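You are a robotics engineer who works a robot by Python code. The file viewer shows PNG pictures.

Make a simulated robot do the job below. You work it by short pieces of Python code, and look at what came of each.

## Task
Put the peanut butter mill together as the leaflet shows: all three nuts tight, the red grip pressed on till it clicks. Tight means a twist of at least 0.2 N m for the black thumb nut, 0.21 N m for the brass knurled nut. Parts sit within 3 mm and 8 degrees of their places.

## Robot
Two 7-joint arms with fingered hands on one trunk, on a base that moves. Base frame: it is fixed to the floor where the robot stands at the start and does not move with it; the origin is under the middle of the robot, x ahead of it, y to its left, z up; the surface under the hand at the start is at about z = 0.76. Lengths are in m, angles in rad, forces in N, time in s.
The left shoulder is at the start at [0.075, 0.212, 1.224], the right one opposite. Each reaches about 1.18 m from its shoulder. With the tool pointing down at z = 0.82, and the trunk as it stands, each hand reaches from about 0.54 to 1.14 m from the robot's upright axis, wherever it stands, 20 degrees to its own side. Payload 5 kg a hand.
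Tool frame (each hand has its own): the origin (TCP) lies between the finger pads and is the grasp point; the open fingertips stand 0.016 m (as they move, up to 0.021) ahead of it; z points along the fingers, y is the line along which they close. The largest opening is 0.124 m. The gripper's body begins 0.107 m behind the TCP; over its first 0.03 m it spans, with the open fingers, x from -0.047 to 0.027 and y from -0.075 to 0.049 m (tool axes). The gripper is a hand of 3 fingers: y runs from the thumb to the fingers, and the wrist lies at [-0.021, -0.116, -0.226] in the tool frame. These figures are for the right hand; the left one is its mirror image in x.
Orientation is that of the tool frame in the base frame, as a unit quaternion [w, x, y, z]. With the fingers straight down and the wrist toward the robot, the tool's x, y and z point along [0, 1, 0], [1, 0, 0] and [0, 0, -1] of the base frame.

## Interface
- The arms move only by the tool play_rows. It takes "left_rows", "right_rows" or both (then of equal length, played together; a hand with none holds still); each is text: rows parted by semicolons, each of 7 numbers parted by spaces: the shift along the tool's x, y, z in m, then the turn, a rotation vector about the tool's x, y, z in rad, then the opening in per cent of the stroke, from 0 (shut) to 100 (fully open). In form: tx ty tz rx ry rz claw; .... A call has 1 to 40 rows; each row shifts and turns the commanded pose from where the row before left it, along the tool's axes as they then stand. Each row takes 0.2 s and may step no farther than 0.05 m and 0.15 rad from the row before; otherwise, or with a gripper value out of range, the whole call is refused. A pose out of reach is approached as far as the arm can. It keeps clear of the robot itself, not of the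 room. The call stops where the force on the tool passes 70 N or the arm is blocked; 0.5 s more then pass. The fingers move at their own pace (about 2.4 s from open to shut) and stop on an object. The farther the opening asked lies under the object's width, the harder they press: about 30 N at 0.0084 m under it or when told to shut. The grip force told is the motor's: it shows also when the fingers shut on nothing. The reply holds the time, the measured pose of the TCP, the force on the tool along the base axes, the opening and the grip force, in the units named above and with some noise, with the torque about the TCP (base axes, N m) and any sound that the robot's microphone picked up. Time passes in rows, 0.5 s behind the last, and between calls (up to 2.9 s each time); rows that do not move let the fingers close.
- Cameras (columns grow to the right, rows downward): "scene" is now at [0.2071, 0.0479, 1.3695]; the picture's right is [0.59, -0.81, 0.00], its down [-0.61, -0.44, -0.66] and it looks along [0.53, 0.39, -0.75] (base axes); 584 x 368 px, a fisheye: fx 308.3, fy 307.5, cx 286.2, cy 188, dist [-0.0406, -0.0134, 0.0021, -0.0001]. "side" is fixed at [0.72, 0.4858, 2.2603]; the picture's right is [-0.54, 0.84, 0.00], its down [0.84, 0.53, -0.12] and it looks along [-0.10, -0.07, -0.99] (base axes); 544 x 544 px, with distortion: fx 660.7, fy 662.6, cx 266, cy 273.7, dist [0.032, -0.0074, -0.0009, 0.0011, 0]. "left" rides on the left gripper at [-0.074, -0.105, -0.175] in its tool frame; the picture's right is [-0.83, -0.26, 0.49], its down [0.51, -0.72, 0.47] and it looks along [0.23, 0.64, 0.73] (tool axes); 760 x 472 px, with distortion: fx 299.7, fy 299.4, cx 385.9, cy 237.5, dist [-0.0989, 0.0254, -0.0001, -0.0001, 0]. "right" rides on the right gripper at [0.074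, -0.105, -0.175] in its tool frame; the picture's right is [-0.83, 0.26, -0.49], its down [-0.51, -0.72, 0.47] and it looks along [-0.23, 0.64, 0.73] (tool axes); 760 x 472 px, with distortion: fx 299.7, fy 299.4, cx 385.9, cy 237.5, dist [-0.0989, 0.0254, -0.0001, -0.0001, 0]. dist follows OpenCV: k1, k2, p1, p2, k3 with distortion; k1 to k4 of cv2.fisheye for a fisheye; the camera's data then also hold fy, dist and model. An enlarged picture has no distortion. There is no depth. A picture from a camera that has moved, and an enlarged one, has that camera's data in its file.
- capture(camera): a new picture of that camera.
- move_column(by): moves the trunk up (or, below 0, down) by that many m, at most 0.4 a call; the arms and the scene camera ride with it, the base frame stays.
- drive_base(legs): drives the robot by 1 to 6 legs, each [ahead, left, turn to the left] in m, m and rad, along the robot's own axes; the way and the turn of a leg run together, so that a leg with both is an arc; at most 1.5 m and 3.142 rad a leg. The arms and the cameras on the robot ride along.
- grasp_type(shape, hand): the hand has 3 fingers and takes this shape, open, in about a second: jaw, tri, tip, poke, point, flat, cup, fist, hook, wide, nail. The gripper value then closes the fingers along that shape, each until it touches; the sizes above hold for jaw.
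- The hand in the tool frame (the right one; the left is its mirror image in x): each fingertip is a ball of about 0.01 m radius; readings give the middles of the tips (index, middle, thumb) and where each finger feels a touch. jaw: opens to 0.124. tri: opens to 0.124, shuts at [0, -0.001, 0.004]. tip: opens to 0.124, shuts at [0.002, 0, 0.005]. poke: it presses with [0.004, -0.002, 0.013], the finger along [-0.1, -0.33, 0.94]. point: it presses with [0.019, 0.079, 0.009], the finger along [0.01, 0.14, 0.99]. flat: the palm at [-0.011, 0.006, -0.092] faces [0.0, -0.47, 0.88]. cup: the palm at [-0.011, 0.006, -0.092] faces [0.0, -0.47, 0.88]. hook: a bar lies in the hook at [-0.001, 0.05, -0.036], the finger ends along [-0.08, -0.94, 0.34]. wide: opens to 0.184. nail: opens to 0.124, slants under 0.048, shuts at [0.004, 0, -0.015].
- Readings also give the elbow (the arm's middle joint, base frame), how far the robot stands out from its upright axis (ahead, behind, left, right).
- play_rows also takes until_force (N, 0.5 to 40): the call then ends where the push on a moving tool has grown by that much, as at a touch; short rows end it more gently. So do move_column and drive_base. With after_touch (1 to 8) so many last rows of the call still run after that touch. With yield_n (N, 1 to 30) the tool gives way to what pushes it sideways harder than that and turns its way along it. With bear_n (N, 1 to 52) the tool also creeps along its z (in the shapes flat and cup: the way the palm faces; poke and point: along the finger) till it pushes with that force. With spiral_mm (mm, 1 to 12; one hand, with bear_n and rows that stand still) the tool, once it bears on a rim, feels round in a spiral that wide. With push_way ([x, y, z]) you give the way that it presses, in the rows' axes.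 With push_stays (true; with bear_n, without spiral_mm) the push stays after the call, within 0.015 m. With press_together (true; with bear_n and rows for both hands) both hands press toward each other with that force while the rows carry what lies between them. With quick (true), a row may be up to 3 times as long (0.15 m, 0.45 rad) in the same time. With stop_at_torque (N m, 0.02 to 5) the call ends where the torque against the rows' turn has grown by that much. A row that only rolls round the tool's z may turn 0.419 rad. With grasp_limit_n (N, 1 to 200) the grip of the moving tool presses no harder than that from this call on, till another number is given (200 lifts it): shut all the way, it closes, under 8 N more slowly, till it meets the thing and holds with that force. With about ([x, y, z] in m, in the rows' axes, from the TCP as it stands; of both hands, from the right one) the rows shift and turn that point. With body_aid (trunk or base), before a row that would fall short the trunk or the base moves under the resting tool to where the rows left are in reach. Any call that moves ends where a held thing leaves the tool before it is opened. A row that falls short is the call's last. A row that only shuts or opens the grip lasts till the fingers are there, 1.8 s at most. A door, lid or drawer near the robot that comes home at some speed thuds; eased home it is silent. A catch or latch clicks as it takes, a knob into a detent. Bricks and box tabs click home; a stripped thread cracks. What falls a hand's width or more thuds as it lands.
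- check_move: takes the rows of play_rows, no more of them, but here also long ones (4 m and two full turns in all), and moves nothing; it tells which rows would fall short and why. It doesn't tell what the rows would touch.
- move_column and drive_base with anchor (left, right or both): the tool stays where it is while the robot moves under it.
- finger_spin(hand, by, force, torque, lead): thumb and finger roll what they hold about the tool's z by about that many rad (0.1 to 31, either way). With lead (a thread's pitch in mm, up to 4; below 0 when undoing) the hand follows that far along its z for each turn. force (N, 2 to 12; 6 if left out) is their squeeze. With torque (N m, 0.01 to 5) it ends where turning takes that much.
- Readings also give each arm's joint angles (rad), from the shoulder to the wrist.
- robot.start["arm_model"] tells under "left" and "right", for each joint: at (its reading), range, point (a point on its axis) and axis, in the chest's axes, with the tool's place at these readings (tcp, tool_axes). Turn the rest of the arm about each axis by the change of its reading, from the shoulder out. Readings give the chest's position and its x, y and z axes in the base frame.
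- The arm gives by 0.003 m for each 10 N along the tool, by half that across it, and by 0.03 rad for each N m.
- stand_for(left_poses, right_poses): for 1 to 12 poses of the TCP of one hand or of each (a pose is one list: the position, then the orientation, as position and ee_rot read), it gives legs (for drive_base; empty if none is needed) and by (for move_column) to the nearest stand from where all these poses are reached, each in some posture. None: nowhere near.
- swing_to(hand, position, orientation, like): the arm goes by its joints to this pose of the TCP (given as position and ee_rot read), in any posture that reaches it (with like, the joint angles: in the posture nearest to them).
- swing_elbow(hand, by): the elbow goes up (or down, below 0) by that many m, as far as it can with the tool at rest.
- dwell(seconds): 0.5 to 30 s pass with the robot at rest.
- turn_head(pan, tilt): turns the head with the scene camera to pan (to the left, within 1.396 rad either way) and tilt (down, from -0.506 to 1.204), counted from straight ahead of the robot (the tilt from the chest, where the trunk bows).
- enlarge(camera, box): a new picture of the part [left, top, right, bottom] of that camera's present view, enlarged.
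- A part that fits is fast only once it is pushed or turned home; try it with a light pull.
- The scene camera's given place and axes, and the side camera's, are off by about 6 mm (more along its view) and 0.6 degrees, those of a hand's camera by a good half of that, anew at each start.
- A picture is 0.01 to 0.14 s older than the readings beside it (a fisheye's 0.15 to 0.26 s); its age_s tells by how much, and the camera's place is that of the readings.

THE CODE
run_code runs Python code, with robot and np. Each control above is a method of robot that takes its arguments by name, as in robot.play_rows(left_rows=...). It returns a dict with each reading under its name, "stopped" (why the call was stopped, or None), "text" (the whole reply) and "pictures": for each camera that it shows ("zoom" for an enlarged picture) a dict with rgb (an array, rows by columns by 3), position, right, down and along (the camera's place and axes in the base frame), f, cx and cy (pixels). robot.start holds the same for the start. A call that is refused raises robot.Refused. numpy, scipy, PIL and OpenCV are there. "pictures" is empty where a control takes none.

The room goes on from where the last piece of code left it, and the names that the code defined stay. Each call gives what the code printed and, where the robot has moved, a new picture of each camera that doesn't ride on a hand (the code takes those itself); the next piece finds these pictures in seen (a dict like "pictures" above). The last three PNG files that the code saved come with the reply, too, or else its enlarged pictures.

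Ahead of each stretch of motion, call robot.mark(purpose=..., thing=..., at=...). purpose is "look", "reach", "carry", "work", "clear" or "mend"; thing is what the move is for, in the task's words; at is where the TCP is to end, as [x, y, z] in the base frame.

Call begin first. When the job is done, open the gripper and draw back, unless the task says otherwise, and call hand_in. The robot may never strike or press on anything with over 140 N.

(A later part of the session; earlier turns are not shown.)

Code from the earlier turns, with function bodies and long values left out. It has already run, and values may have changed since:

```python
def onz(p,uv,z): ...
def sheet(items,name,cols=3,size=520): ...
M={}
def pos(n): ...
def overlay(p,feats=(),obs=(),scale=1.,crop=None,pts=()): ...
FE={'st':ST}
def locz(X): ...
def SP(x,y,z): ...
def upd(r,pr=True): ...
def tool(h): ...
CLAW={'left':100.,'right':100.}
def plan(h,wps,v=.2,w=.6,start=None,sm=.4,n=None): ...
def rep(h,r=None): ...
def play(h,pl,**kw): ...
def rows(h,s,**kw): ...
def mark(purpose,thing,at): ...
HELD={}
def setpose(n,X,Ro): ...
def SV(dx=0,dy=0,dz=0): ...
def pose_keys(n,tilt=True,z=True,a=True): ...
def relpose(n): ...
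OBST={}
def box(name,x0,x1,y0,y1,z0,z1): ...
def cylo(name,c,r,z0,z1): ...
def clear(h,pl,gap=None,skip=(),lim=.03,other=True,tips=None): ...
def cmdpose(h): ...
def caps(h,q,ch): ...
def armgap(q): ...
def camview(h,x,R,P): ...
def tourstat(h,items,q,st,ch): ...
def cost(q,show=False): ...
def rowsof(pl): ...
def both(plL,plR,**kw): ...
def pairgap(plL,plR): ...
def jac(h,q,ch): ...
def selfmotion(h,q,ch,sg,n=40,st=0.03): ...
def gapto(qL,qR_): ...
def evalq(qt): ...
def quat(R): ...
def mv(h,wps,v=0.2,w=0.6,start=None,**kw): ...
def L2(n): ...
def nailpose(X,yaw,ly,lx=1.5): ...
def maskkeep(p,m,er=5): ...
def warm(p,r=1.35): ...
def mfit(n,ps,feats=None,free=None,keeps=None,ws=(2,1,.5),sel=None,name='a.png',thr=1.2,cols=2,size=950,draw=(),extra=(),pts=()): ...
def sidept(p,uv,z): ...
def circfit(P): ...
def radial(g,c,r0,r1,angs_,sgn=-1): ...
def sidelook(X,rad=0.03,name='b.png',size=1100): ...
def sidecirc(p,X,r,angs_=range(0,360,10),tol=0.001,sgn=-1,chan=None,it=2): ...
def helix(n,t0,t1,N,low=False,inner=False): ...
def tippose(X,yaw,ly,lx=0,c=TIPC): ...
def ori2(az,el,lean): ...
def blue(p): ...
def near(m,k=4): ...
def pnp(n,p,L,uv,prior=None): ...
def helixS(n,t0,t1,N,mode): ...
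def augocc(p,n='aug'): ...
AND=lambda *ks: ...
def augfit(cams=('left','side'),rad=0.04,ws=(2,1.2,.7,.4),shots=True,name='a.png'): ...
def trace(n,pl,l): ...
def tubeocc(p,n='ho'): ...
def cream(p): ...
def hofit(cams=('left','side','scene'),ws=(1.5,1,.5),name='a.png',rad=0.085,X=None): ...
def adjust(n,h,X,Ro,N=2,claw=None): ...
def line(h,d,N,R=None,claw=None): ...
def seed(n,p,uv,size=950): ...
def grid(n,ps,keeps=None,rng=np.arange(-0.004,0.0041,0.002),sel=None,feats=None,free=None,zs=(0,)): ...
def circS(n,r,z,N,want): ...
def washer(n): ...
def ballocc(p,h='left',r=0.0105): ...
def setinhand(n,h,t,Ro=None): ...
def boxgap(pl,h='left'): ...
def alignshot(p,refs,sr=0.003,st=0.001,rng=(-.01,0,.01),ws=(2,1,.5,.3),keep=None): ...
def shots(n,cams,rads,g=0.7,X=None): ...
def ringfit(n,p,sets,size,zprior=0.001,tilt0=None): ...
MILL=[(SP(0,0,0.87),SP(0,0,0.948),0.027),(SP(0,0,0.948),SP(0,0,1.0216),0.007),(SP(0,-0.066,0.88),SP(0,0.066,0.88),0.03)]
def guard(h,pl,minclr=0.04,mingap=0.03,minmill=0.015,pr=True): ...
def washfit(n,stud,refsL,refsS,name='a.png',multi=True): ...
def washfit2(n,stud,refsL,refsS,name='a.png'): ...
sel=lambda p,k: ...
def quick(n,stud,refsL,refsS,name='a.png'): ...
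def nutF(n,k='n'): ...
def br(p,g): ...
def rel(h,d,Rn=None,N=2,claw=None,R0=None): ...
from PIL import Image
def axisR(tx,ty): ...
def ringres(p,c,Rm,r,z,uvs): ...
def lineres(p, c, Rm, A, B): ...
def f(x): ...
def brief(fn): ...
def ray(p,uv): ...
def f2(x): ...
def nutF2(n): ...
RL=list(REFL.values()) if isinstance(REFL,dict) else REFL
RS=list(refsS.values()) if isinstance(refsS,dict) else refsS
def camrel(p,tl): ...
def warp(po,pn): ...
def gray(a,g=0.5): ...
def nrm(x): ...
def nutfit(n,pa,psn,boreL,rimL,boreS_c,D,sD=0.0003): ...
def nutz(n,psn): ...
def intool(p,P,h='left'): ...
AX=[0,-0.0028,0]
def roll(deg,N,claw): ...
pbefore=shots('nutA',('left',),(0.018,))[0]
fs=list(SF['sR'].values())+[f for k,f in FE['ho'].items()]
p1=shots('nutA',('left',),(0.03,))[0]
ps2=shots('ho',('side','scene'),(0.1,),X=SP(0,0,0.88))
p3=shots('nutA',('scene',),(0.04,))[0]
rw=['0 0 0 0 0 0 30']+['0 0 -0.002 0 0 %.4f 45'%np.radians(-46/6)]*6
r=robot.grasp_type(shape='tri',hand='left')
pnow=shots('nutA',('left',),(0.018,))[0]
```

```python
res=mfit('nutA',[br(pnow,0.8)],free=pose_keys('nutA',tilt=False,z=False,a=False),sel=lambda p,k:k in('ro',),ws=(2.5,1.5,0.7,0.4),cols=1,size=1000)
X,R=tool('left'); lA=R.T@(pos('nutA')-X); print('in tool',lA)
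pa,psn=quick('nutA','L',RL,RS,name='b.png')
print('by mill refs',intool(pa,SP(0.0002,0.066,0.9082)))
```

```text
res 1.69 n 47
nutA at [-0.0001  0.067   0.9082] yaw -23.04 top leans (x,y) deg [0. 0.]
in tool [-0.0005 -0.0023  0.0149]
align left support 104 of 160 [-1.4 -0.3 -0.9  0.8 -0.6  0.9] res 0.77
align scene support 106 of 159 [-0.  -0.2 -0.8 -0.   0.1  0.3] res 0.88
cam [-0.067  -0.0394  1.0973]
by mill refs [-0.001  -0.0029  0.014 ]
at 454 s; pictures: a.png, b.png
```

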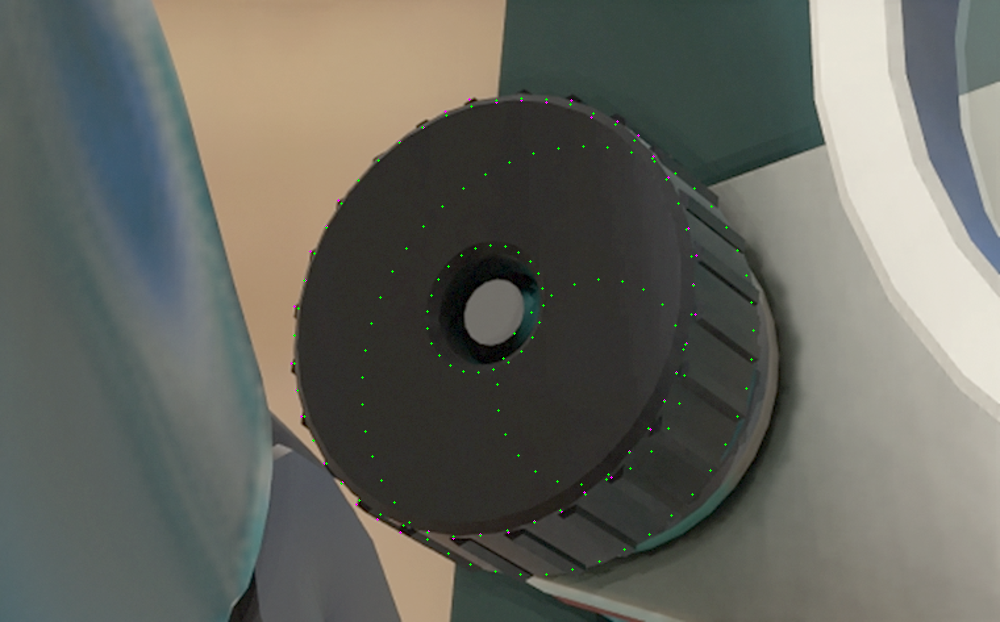

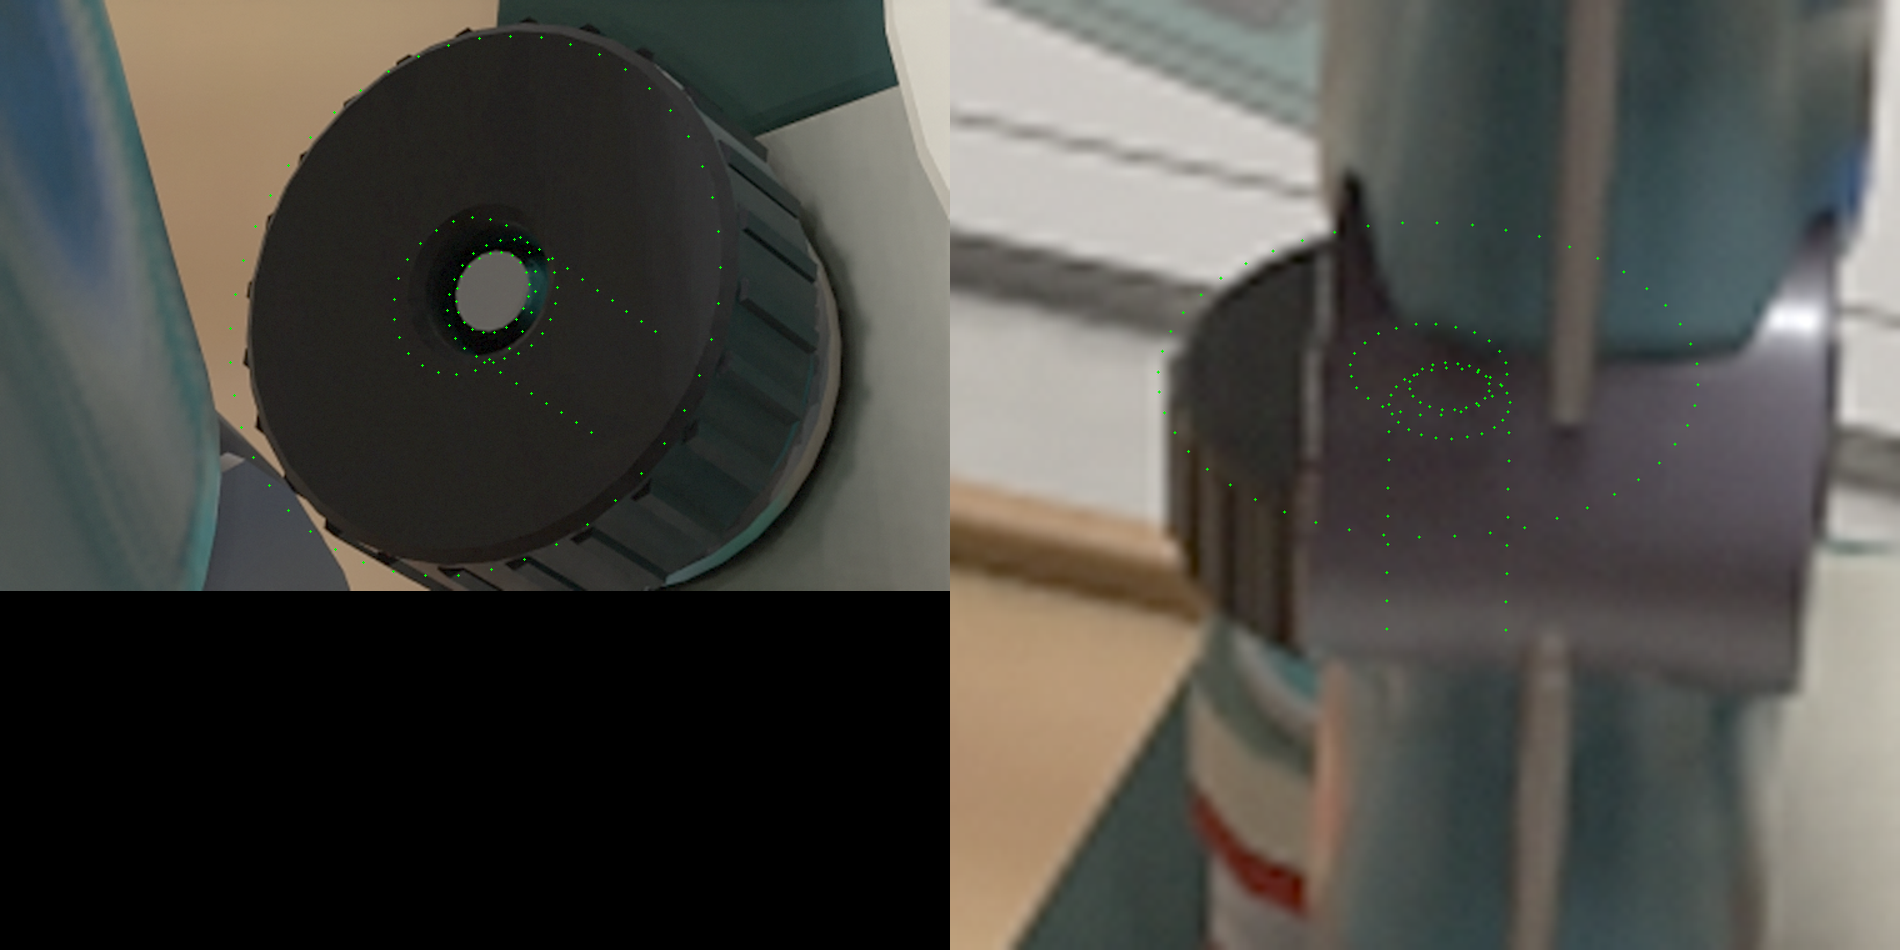

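```python
setpose('nutA',SP(0.0002,0.066,0.9082),np.eye(3))
mark('work','thumb nut',SP(0.0002,0.066,0.909))
rw=['%.5f %.5f %.5f 0 0 0 34'%(-0.0008/8,-0.0022/8,0.014*w) for w in (0.08,0.08,0.1,0.1,0.14,0.2,0.2,0.1)]
r=rows('left','; '.join(rw),until_force=4)
if r['stopped'] is None:
    r=rows('left','0 0 0 0 0 0 0; 0 0 0 0 0 0 0; 0 0 0 0 0 0 0',grasp_limit_n=25)
p1=shots('nutA',('left',),(0.025,))[0]
```

```text
left t 455.9 at [-0.0007  0.0655  0.9092] ang [23.85 -0.17  0.13] F [0.8 0.  0.7] T [ 0.02 -0.03 -0.02] gap 0.0422 grip 0.0
   tips [[-0.0117, 0.0292, 0.0039], [0.0119, 0.0286, 0.0043], [0.0003, -0.0302, 0.003]] q [1.098, 0.833, -0.421, 1.862, 0.431, -1.723, 1.051] elb [-0.42  0.31  0.97] clr [0.16  0.496 0.199]
   ! left joints allow a turn about the tool's z of: [4.014, -0.524]
   ! stops so far: 1
left t 457.9 at [-0.0006  0.0651  0.907 ] ang [23.75 -0.22  0.13] F [ 1.4 -1.1 -0.3] T [0.01 0.02 0.  ] gap 0.0178 grip 18.1
   tips [[-0.0125, 0.0156, 0.005], [0.0133, 0.0182, 0.004], [-0.0001, -0.0195, 0.0034]] q [1.096, 0.833, -0.421, 1.864, 0.431, -1.723, 1.051] elb [-0.42  0.31  0.97] clr [0.16  0.495 0.199]
   ! left_mean force: [0.58, 0.04, 0.28]
   ! left_touch: [[-0.0084, 0.0093, 0.005], [0.0103, 0.0114, 0.0042], [-0.0004, -0.0118, 0.0033]]
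   ! right_mean force: [-0.04, -0.08, -0.14]
   ! left joints allow a turn about the tool's z of: [4.014, -0.524]
   ! stops so far: 1
at 458 s; pictures: scene, side, 3701_zoom.png
```

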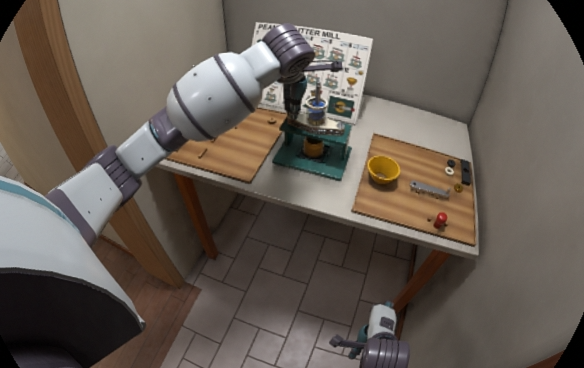

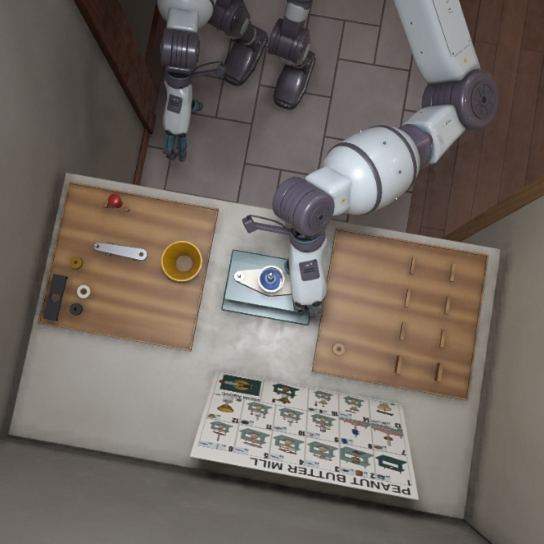

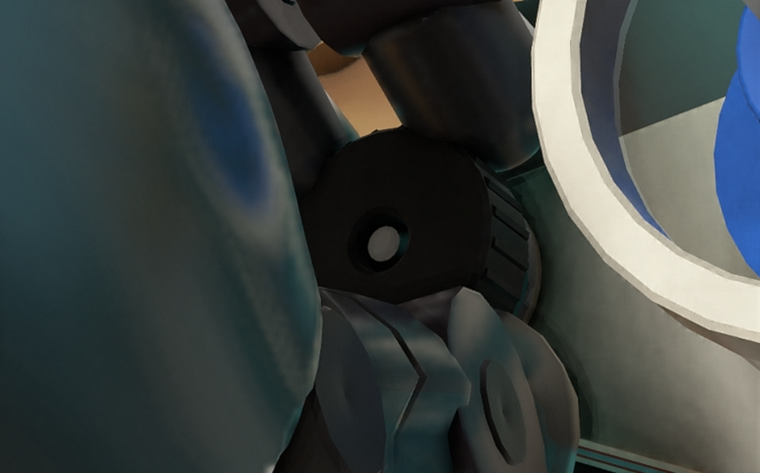

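```python
for yw in (0,-10,-20):
    Rn=ori2(yw,0,0); Xn=SP(0.0002,0.066,0.9089)
    p_=plan('left',[(Xn,Rn)],start=cmdpose('left')); print(yw,end=' '); clear('left',p_,gap=0.02,skip=('stack','studL','deck','legL'),tips=r['left_fingertips'])
```

```text
0 clear: shaft 26.0 mm (row 1), burr 24.9 mm (row 6), aug 21.6 mm (row 1), tube 15.0 mm (row 1)
-10 clear: shaft 24.6 mm (row 7), burr 21.1 mm (row 7), aug 19.5 mm (row 7), tube 13.0 mm (row 7)
-20 clear: shaft 21.2 mm (row 9), burr 17.6 mm (row 9), aug 14.3 mm (row 9), tube 7.8 mm (row 9)
at 458 s; pictures: scene, side
```

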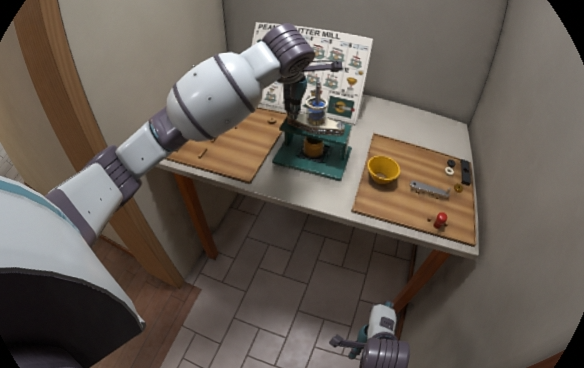

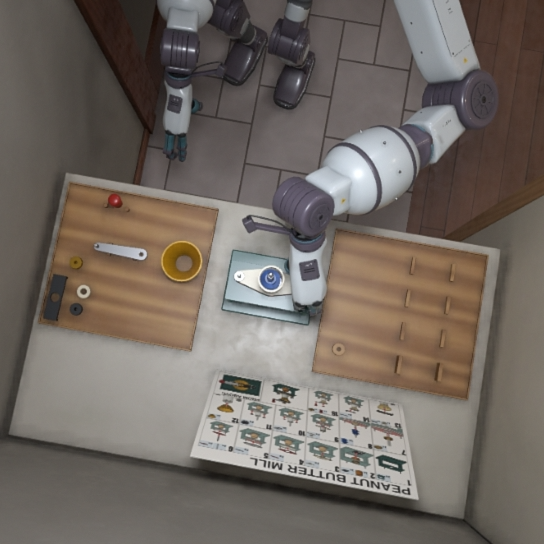

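```python
AX3=[0.001,0.0008,0]
r=rows('left','; '.join(roll(38,14,0)),about=AX3,stop_at_torque=0.3)
print(r['left_ft_torque'],r['stopped'])
p2=shots('nutA',('left',),(0.025,))[0]
sheet([overlay(p1,[],[],1.25),overlay(p2,[],[],1.25)],'a.png',2,950)
```

```text
left t 462.9 at [-0.0031  0.0642  0.9085] ang [-7.17 -0.22  0.29] F [-0.5 -1.3  0. ] T [-0.   -0.01  0.28] gap 0.0177 grip 25.0
   tips [[-0.0128, 0.0141, 0.0043], [0.0133, 0.0182, 0.004], [-0.0012, -0.0198, 0.0036]] q [1.035, 0.951, -0.377, 1.855, 0.74, -1.389, 0.588] elb [-0.45  0.36  0.99] clr [0.134 0.558 0.219]
   ! left_touch: [[-0.0075, 0.0096, 0.0039], [0.0087, 0.0127, 0.0031], [0.0012, -0.0116, 0.0031]]
   ! left joints allow a turn about the tool's z of: [3.491, -1.047]
   ! stops so far: 1
   ! stopped in row 13 (left hand): the torque grew by the amount asked; the commanded pose is now the measured one
[0.0, -0.01, 0.28] stopped in row 13 (left hand): the torque grew by the amount asked; the commanded pose is now the measured one
at 463 s; pictures: scene, side, a.png
```

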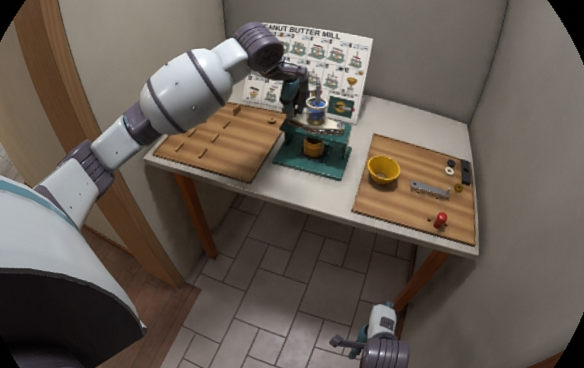

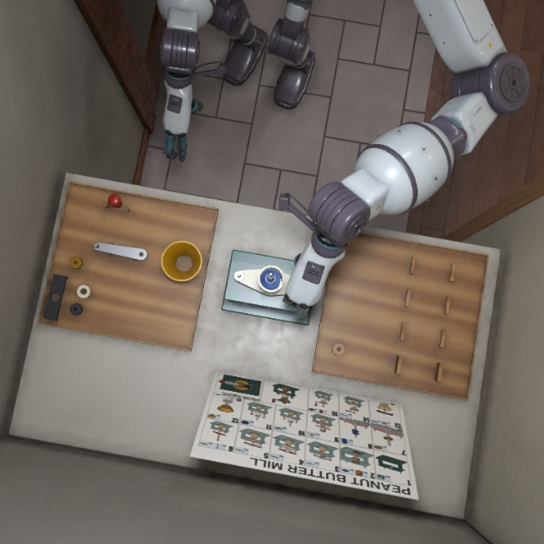

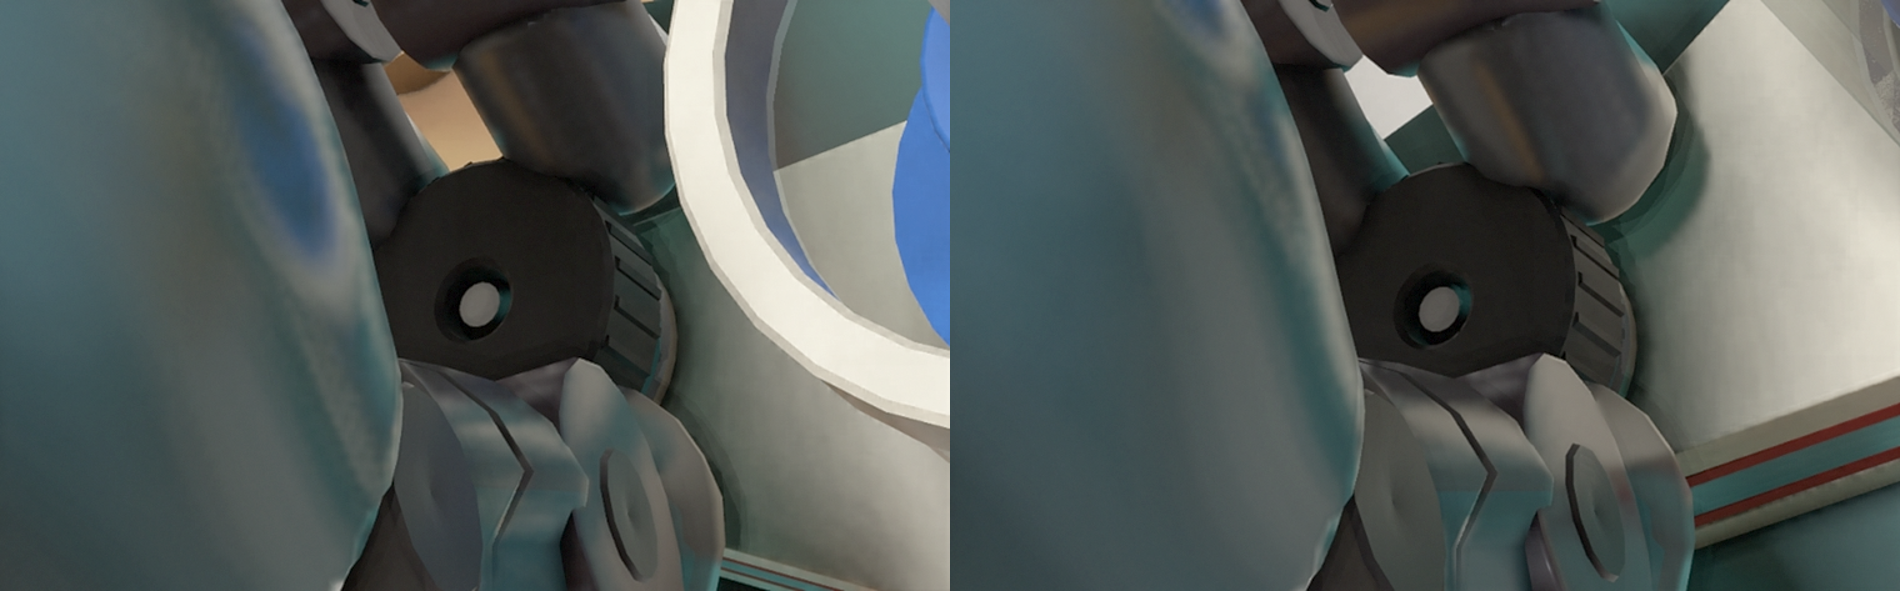

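```python
mark('clear','thumb nut',SP(0.002,0.068,0.95))
rw=['0 0 0 0 0 0 32']+rel('left',SV(0.004,0.004,0.04),N=3,claw=50)
r=rows('left','; '.join(rw))
r=robot.grasp_type(shape='tip',hand='left'); upd(r,False); CLAW['left']=100; rep('left',r)
HELD.pop('nutA',None)
cylo('nutAon',(0.0002,0.066),0.014,0.893,0.9082)
print(OBST['nutAon'],OBST['nutB'],OBST['bush'])
pA_done=shots('nutA',('left',),(0.02,))[0]
relpose('nutB'); relpose('bush')
print([k for k in M if k.startswith('br')][:20])
```

```text
left t 465.2 at [0.002  0.0671 0.9475] ang [-7.67 -0.18  0.18] F [-0.1  0.8  0. ] T [0.02 0.04 0.02] gap 0.058 grip 0.1
   tips [[-0.0132, 0.0401, 0.0043], [0.0126, 0.0403, 0.0047], [0.0004, -0.0424, 0.0029]] q [1.098, 0.956, -0.367, 1.854, 0.782, -1.447, 0.562] elb [-0.44  0.36  1.  ] clr [0.128 0.562 0.24 ]
   ! left joints allow a turn about the tool's z of: [3.491, -2.269]
   ! stops so far: 1
left t 466.1 at [0.0021 0.0671 0.9475] ang [-7.65 -0.15  0.21] F [-0.1  0.3  0.4] T [ 0.01 -0.01  0.03] gap 0.1173 grip 0.0
   tips [[-0.0002, 0.0696, 0.0028], [0.0135, -0.0041, -0.0513], [0.0001, -0.0722, 0.0027]] q [1.098, 0.956, -0.367, 1.854, 0.782, -1.445, 0.562] elb [-0.44  0.36  1.  ] clr [0.128 0.562 0.24 ]
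   ! stops so far: 1
('c', array([0.0002, 0.066 ]), 0.014, 0.893, 0.9082) ('c', array([ 0.126 , -0.4196]), 0.014, 0.765, 0.78) ('c', array([ 0.0843, -0.411 ]), 0.015, 0.765, 0.778)
nutB at [ 0.126  -0.4196  0.7799] yaw 0.00 top leans (x,y) deg [0. 0.]
bush at [ 0.0843 -0.411   0.7778] yaw -23.04 top leans (x,y) deg [0. 0.]
[]
at 466 s; pictures: scene, side, 3758_zoom.png
```

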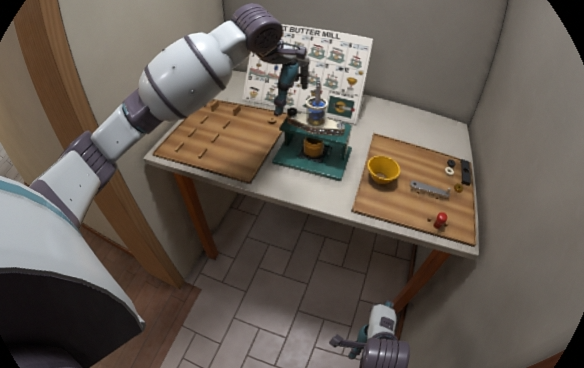

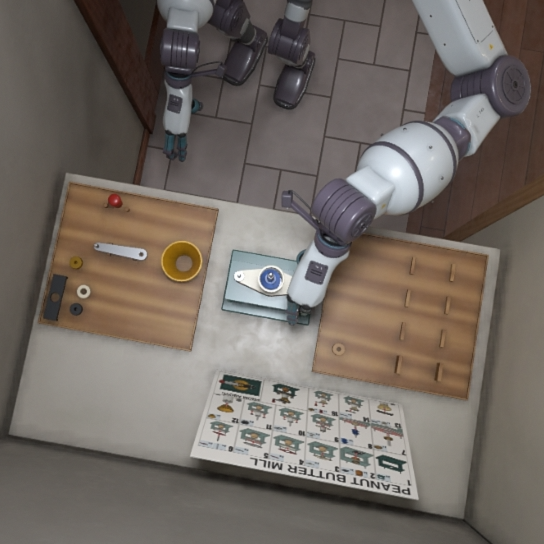

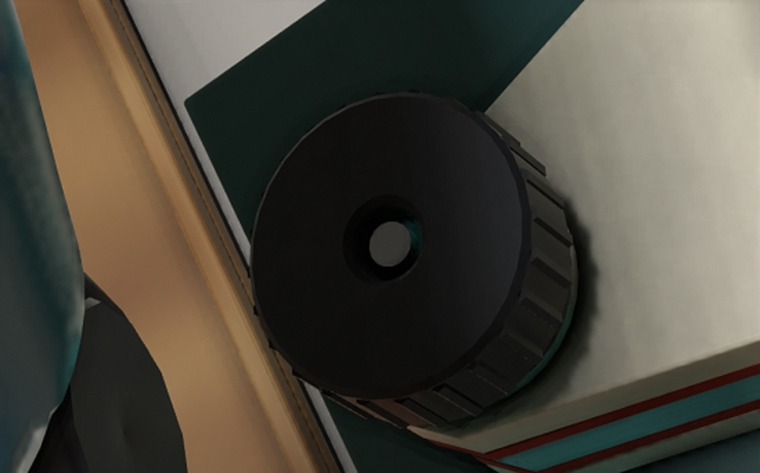

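```python
box('bridge',0.056,0.160,-0.487,-0.454,0.765,0.781)
MILL.append((SP(0.0002,0.066,0.89),SP(0.0002,0.066,0.90),0.016))
RgB=ori2(-52,1.5,0)
PIN=np.array([0,-0.002,0.0043])
XgB=SP(0.126,-0.4196,0.7777)-RgB@PIN
wps=[(SP(0.03,0.075,1.02),ori2(-8,0,0),{'claw':60}),(SP(0.085,0.03,1.055),ori2(-12,0,0),{'claw':40}),(SP(0.115,-0.15,1.02),ori2(-28,1,0),{'claw':28}),(SP(0.125,-0.36,0.90),ori2(-48,1.5,0)),(XgB+SV(0,0.002,0.055),RgB,{'v':0.12}),(XgB+SV(0,0,0.022),RgB,{'v':0.08})]
pl=plan('left',wps,v=0.22,w=0.6,start=cmdpose('left'))
guard('left',pl); clear('left',pl,gap=0.06); print(boxgap(pl))
p2=plan('left',[(XgB,RgB)],start=(XgB+SV(0,0,0.022),RgB)); clear('left',p2,gap=0.034,skip=('nutB','table'))
```

```text
guard: rows 22 clr [0.124 0.146 0.161] armgap 0.242 mill 0.065(row 12) margin 0.45(j6) err 0.0000 q [ 1.57  0.1  -0.75  0.76  0.86 -1.   -0.28]
clear: wallR 27.5 mm (row 22), table 22.3 mm (row 22), nutB 19.8 mm (row 22), bush 14.0 mm (row 22), bridge 9.3 mm (row 22)
[np.float64(62.0), np.float64(26.6)]
clear: bush 1.0 mm (row 3), bridge -1.8 mm (row 3)
at 466 s; pictures: scene, side
```

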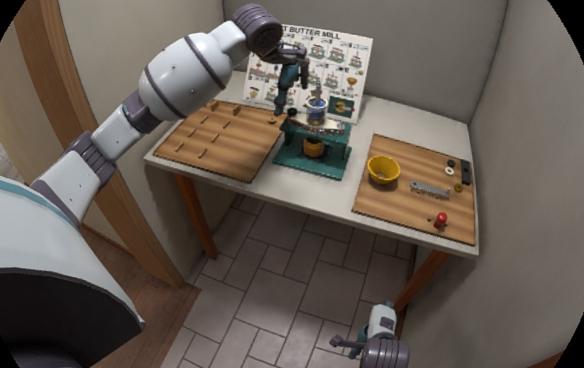

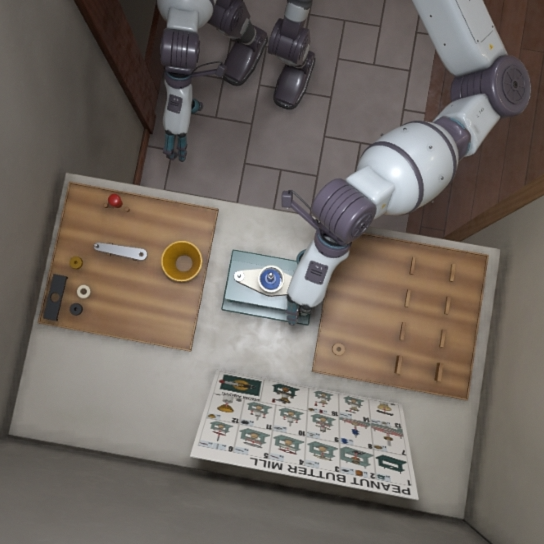

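```python
mark('reach','thumb nut',XgB)
r=play('left',pl)
pb=shots('nutB',('left',),(0.06,))[0]; pb2=shots('nutB',('left',),(0.022,))[0]
res=mfit('nutB',[br(pb2,0.8)],free=pose_keys('nutB',tilt=False,z=False,a=False),sel=lambda p,k:k in('ro',),ws=(2.5,1.5,0.7,0.4),cols=1,size=1000)
X,R=tool('left'); print('in tool',R.T@(pos('nutB')-X))
Image.fromarray(np.asarray(pb['rgb']).astype(np.uint8)).resize((1520,944),Image.LANCZOS).save('b.png')
```

```text
left t 471.1 at [ 0.1286 -0.4204  0.8021] ang [-51.69   0.17   1.69] F [-0.4  0.8  0.2] T [0.02 0.   0.  ] gap 0.0344 grip 0.0
   tips [[-0.0022, 0.0276, 0.0049], [0.0129, -0.0034, -0.056], [0.0006, -0.0275, 0.0032]] q [1.567, 0.094, -0.731, 0.759, 0.846, -0.998, -0.279] elb [-0.29 -0.05  1.01] clr [0.484 0.146 0.159]
   ! left joints allow a turn about the tool's z of: [0.349, -1.571]
   ! stops so far: 1
res 1.20 n 28
nutB at [ 0.1253 -0.4202  0.7799] yaw 0.00 top leans (x,y) deg [0. 0.]
in tool [-0.0025 -0.0028  0.0221]
at 471 s; pictures: scene, side, a.png, b.png
```

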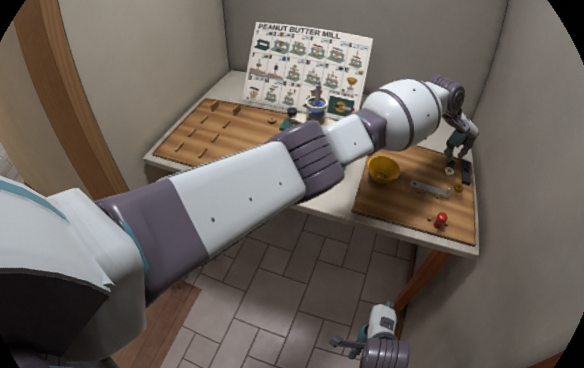

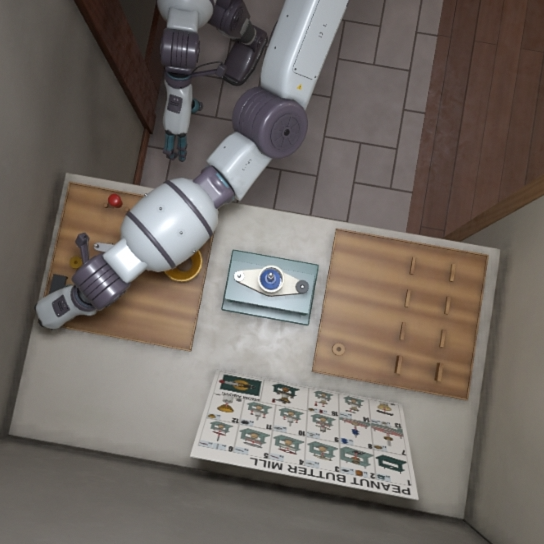

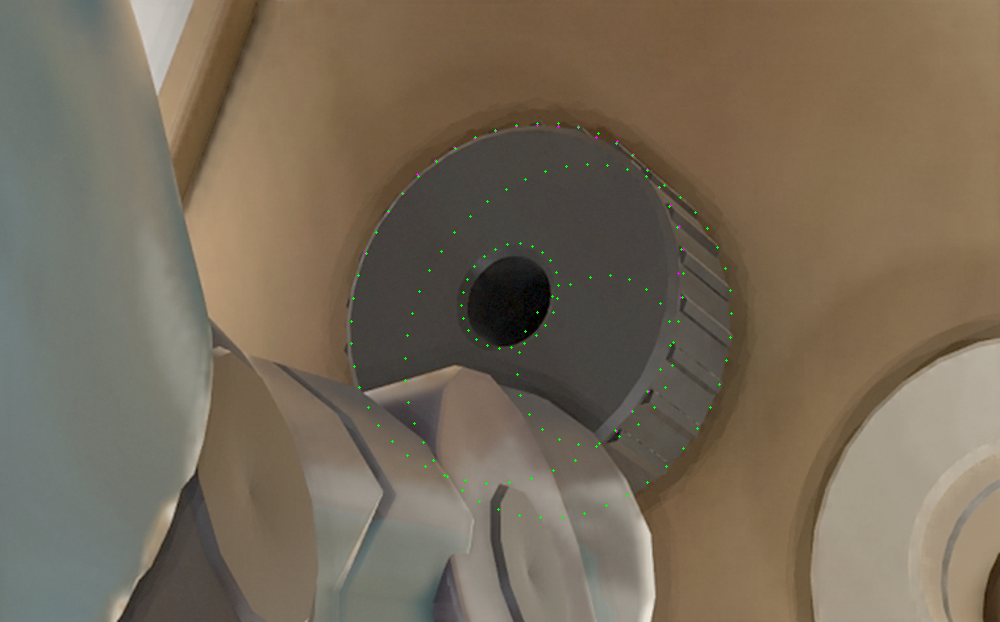

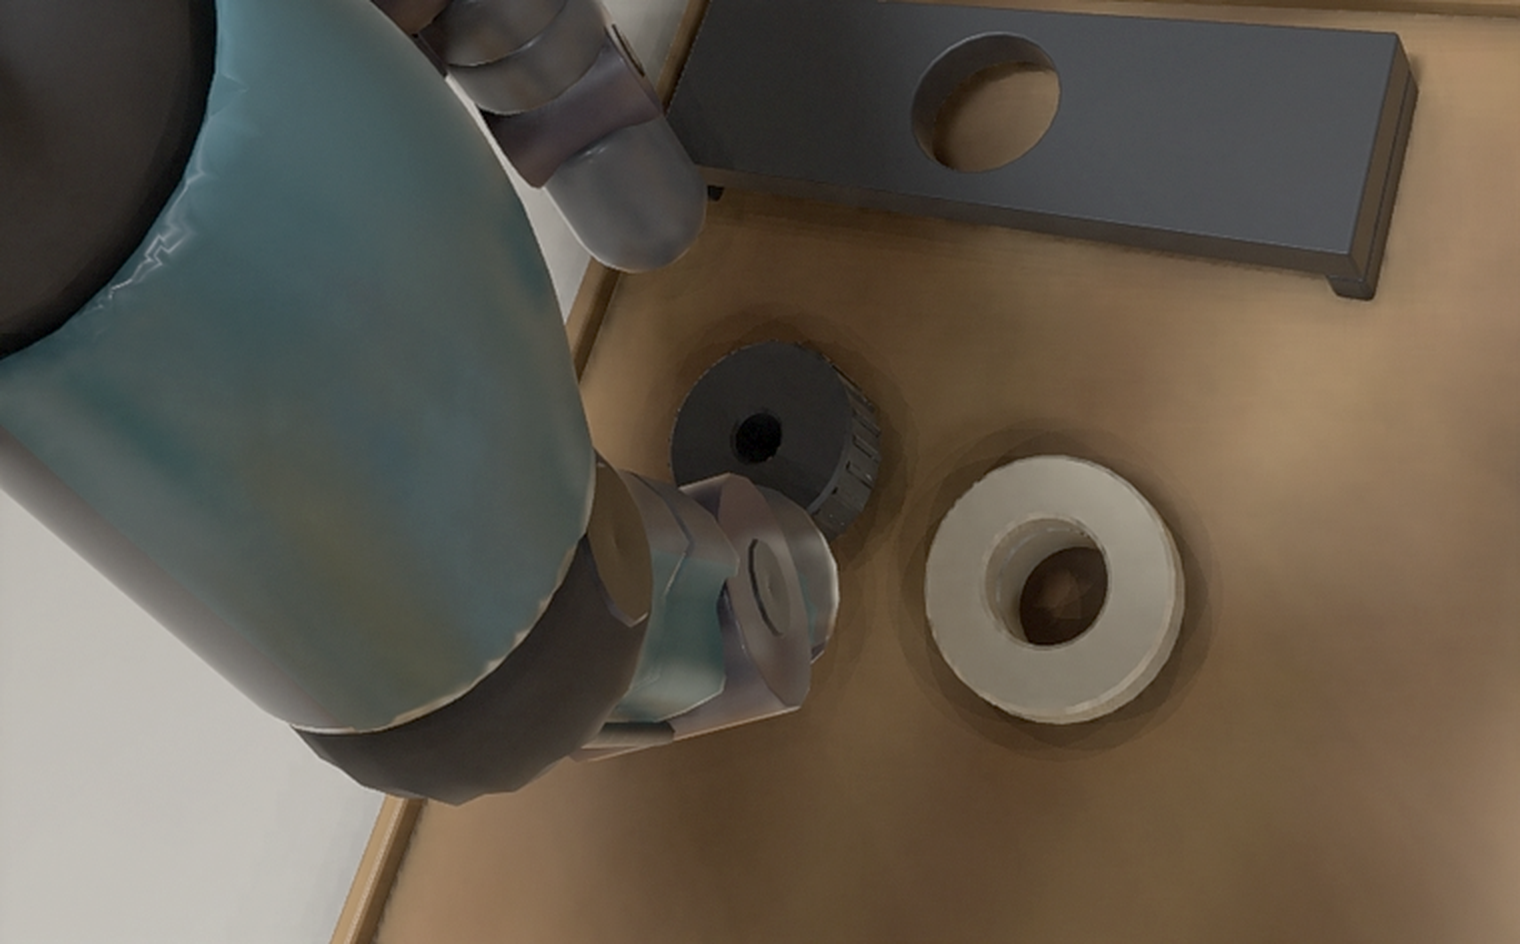

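```python
PBR1=pb
def Z(p,uv,z,s=0.5): return locz(onz(p,(np.array(uv,float)+0.5)*s-0.5,z))
for nm,uv,z in [('edge1',(700,166),0.780),('corner near',(1349,252),0.780),('corner far',(1395,33),0.780),('leg bottom',(1372,297),0.7658),('leg in',(1338,296),0.7658),('leg2',(718,198),0.7658),('bush c',(1046,582),0.778),('nut c',(757,437),0.7799),('rim',(600,320),0.7658)]:
    print(nm,np.round(Z(pb,uv,z),4))
nb=locz(pos('nutB'))
for yw in (-48,-52,-56):
    Rn=ori2(yw,1.5,0); Xn=pos('nutB')-Rn@np.array([-0.0008,-0.001,0.0022])
    for nm,t in (('idx',(-0.0022,0.0276,0.0049)),('th',(0.0006,-0.0275,0.0032))):
        P=locz(Xn+Rn@np.array(t)); print(yw,nm,np.round(P,4),'to nut',round(np.linalg.norm(P[:2]-nb[:2])*1e3-23.9,1),'to bush',round(np.linalg.norm(P[:2]-Z(pb,(1046,582),0.778)[:2])*1e3-25,1))
```

```text
edge1 [ 0.1491 -0.4572  0.78  ]
corner near [ 0.0574 -0.4558  0.78  ]
corner far [ 0.057 -0.485  0.78 ]
leg bottom [ 0.0576 -0.4561  0.7658]
leg in [ 0.0615 -0.4557  0.7658]
leg2 [ 0.1543 -0.4582  0.7658]
bush c [ 0.0836 -0.4113  0.778 ]
nut c [ 0.1255 -0.42    0.7799]
rim [ 0.1678 -0.4357  0.7658]
-48 idx [ 0.1434 -0.4425  0.7779] to nut 4.8 to bush 42.4
-48 th [ 0.1086 -0.3996  0.7782] to nut 2.6 to bush 2.6
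-52 idx [ 0.1418 -0.4437  0.7779] to nut 4.8 to bush 41.6
-52 th [ 0.1101 -0.3985  0.7782] to nut 2.6 to bush 4.4
-56 idx [ 0.1401 -0.4448  0.7779] to nut 4.8 to bush 40.7
-56 th [ 0.1116 -0.3975  0.7782] to nut 2.6 to bush 6.2
at 471 s; pictures: none, as the robot has not moved
```

```python
X,R=tool('left'); l=R.T@(pos('nutB')-X)
d=R@(l-np.array([-0.0008,-0.0012,0.0021]))
dxy=np.r_[d[:2],0]
rw=rel('left',dxy*0.7+[0,0,d[2]*0.3],N=2)+rel('left',dxy*0.3+[0,0,d[2]*0.55],N=3)+rel('left',[0,0,d[2]*0.15],N=2)
r=rows('left','; '.join(rw),until_force=3)
pb2=shots('nutB',('left',),(0.028,))[0]
res=mfit('nutB',[br(pb2,0.8)],free=pose_keys('nutB',tilt=False,z=False,a=False),sel=lambda p,k:k in('ro',),ws=(1.5,0.7,0.4),cols=1,size=1000)
X,R=tool('left'); print('in tool',R.T@(pos('nutB')-X))
```

```text
left t 472.8 at [ 0.1265 -0.4211  0.781 ] ang [-51.74   0.09   1.68] F [-0.2  0.4  1.1] T [0.01 0.04 0.02] gap 0.0346 grip 0.1
   tips [[-0.0022, 0.0276, 0.0049], [0.0129, -0.0034, -0.056], [0.0006, -0.0275, 0.0032]] q [1.553, 0.086, -0.73, 0.735, 0.843, -0.969, -0.295] elb [-0.3  -0.06  1.01] clr [0.487 0.146 0.147]
   ! left_touch: [-, -, [-0.0055, -0.033, 0.0161]]
   ! left joints allow a turn about the tool's z of: [0.349, -1.571]
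   ! stops so far: 1
res 1.97 n 26
nutB at [ 0.1254 -0.4204  0.7799] yaw 0.00 top leans (x,y) deg [0. 0.]
in tool [-0.0004 -0.0012  0.0011]
at 473 s; pictures: scene, side, a.png
```

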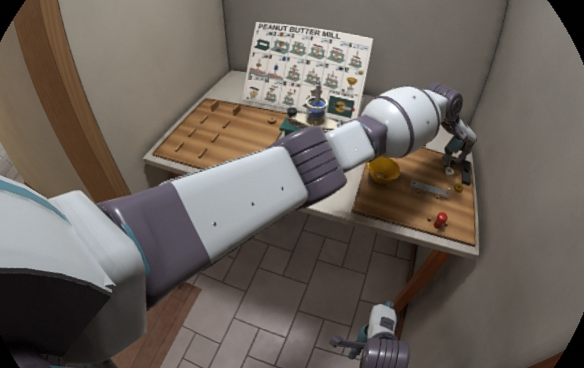

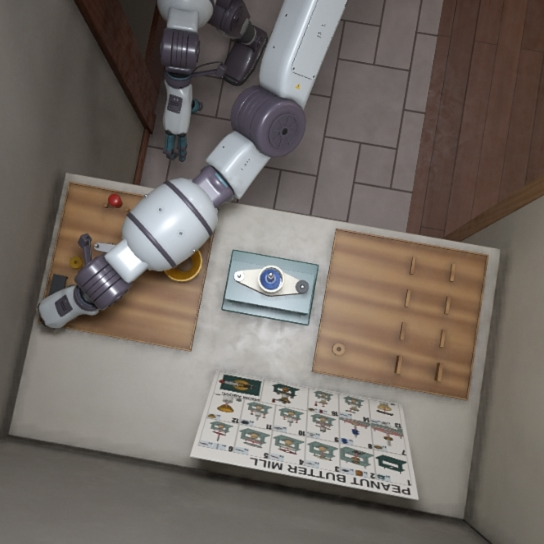

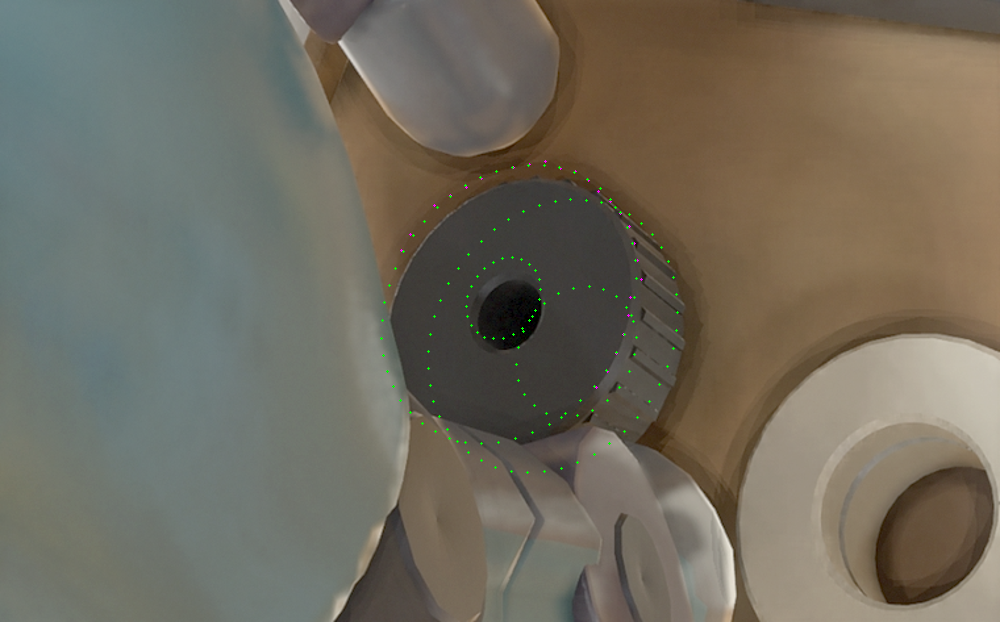

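```python
r=rows('left','0 0 0 0 0 0 0',grasp_limit_n=10)
OBST.pop('nutB',None)
mark('carry','thumb nut',SP(0,-0.066,0.93))
r=rows('left','; '.join(rel('left',[0,0,0.004],N=1)+rel('left',[0,0,0.021],N=2)))
setinhand('nutB','left',(-0.0002,-0.0026,0.002),Ro=np.eye(3))
pNB=shots('nutB',('left',),(0.018,))[0]
Image.fromarray(np.asarray(overlay(br(pNB,0.7),list(FE['nutB'].values())[:2],[],2.0))).save('a.png')
```

```text
left t 474.4 at [ 0.1256 -0.4204  0.7817] ang [-51.59   0.09   1.56] F [-1.2  1.7  3.5] T [ 0.06  0.08 -0.01] gap 0.0191 grip 9.8
   tips [[-0.0032, 0.018, 0.0055], [0.0127, -0.0042, -0.0643], [-0.0001, -0.0244, 0.0047]] q [1.555, 0.082, -0.73, 0.73, 0.843, -0.97, -0.297] elb [-0.3  -0.06  1.01] clr [0.488 0.144 0.148]
   ! left_mean force: [-1.25, 0.42, 2.47]
   ! left_touch: [[-0.0016, 0.0114, 0.0051], -, [0.0, -0.0186, 0.0081]]
   ! right_mean force: [-0.14, 0.09, -0.03]
   ! left joints allow a turn about the tool's z of: [0.349, -1.571]
   ! stops so far: 1
left t 475.5 at [ 0.1269 -0.4221  0.8076] ang [-51.63   0.13   1.79] F [-0.1 -0.2  0.4] T [ 0.01 -0.   -0.04] gap 0.02 grip 4.2
   tips [[-0.0024, 0.0208, 0.0055], [0.0139, -0.0034, -0.0695], [-0.0012, -0.0232, 0.0043]] q [1.567, 0.094, -0.724, 0.77, 0.838, -1.007, -0.272] elb [-0.29 -0.06  1.01] clr [0.484 0.146 0.16 ]
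   ! left_touch: [[-0.0014, 0.0118, 0.0051], -, [0.0, -0.0129, 0.0042]]
   ! left joints allow a turn about the tool's z of: [0.349, -1.571]
   ! stops so far: 1
at 476 s; pictures: scene, side, a.png
```

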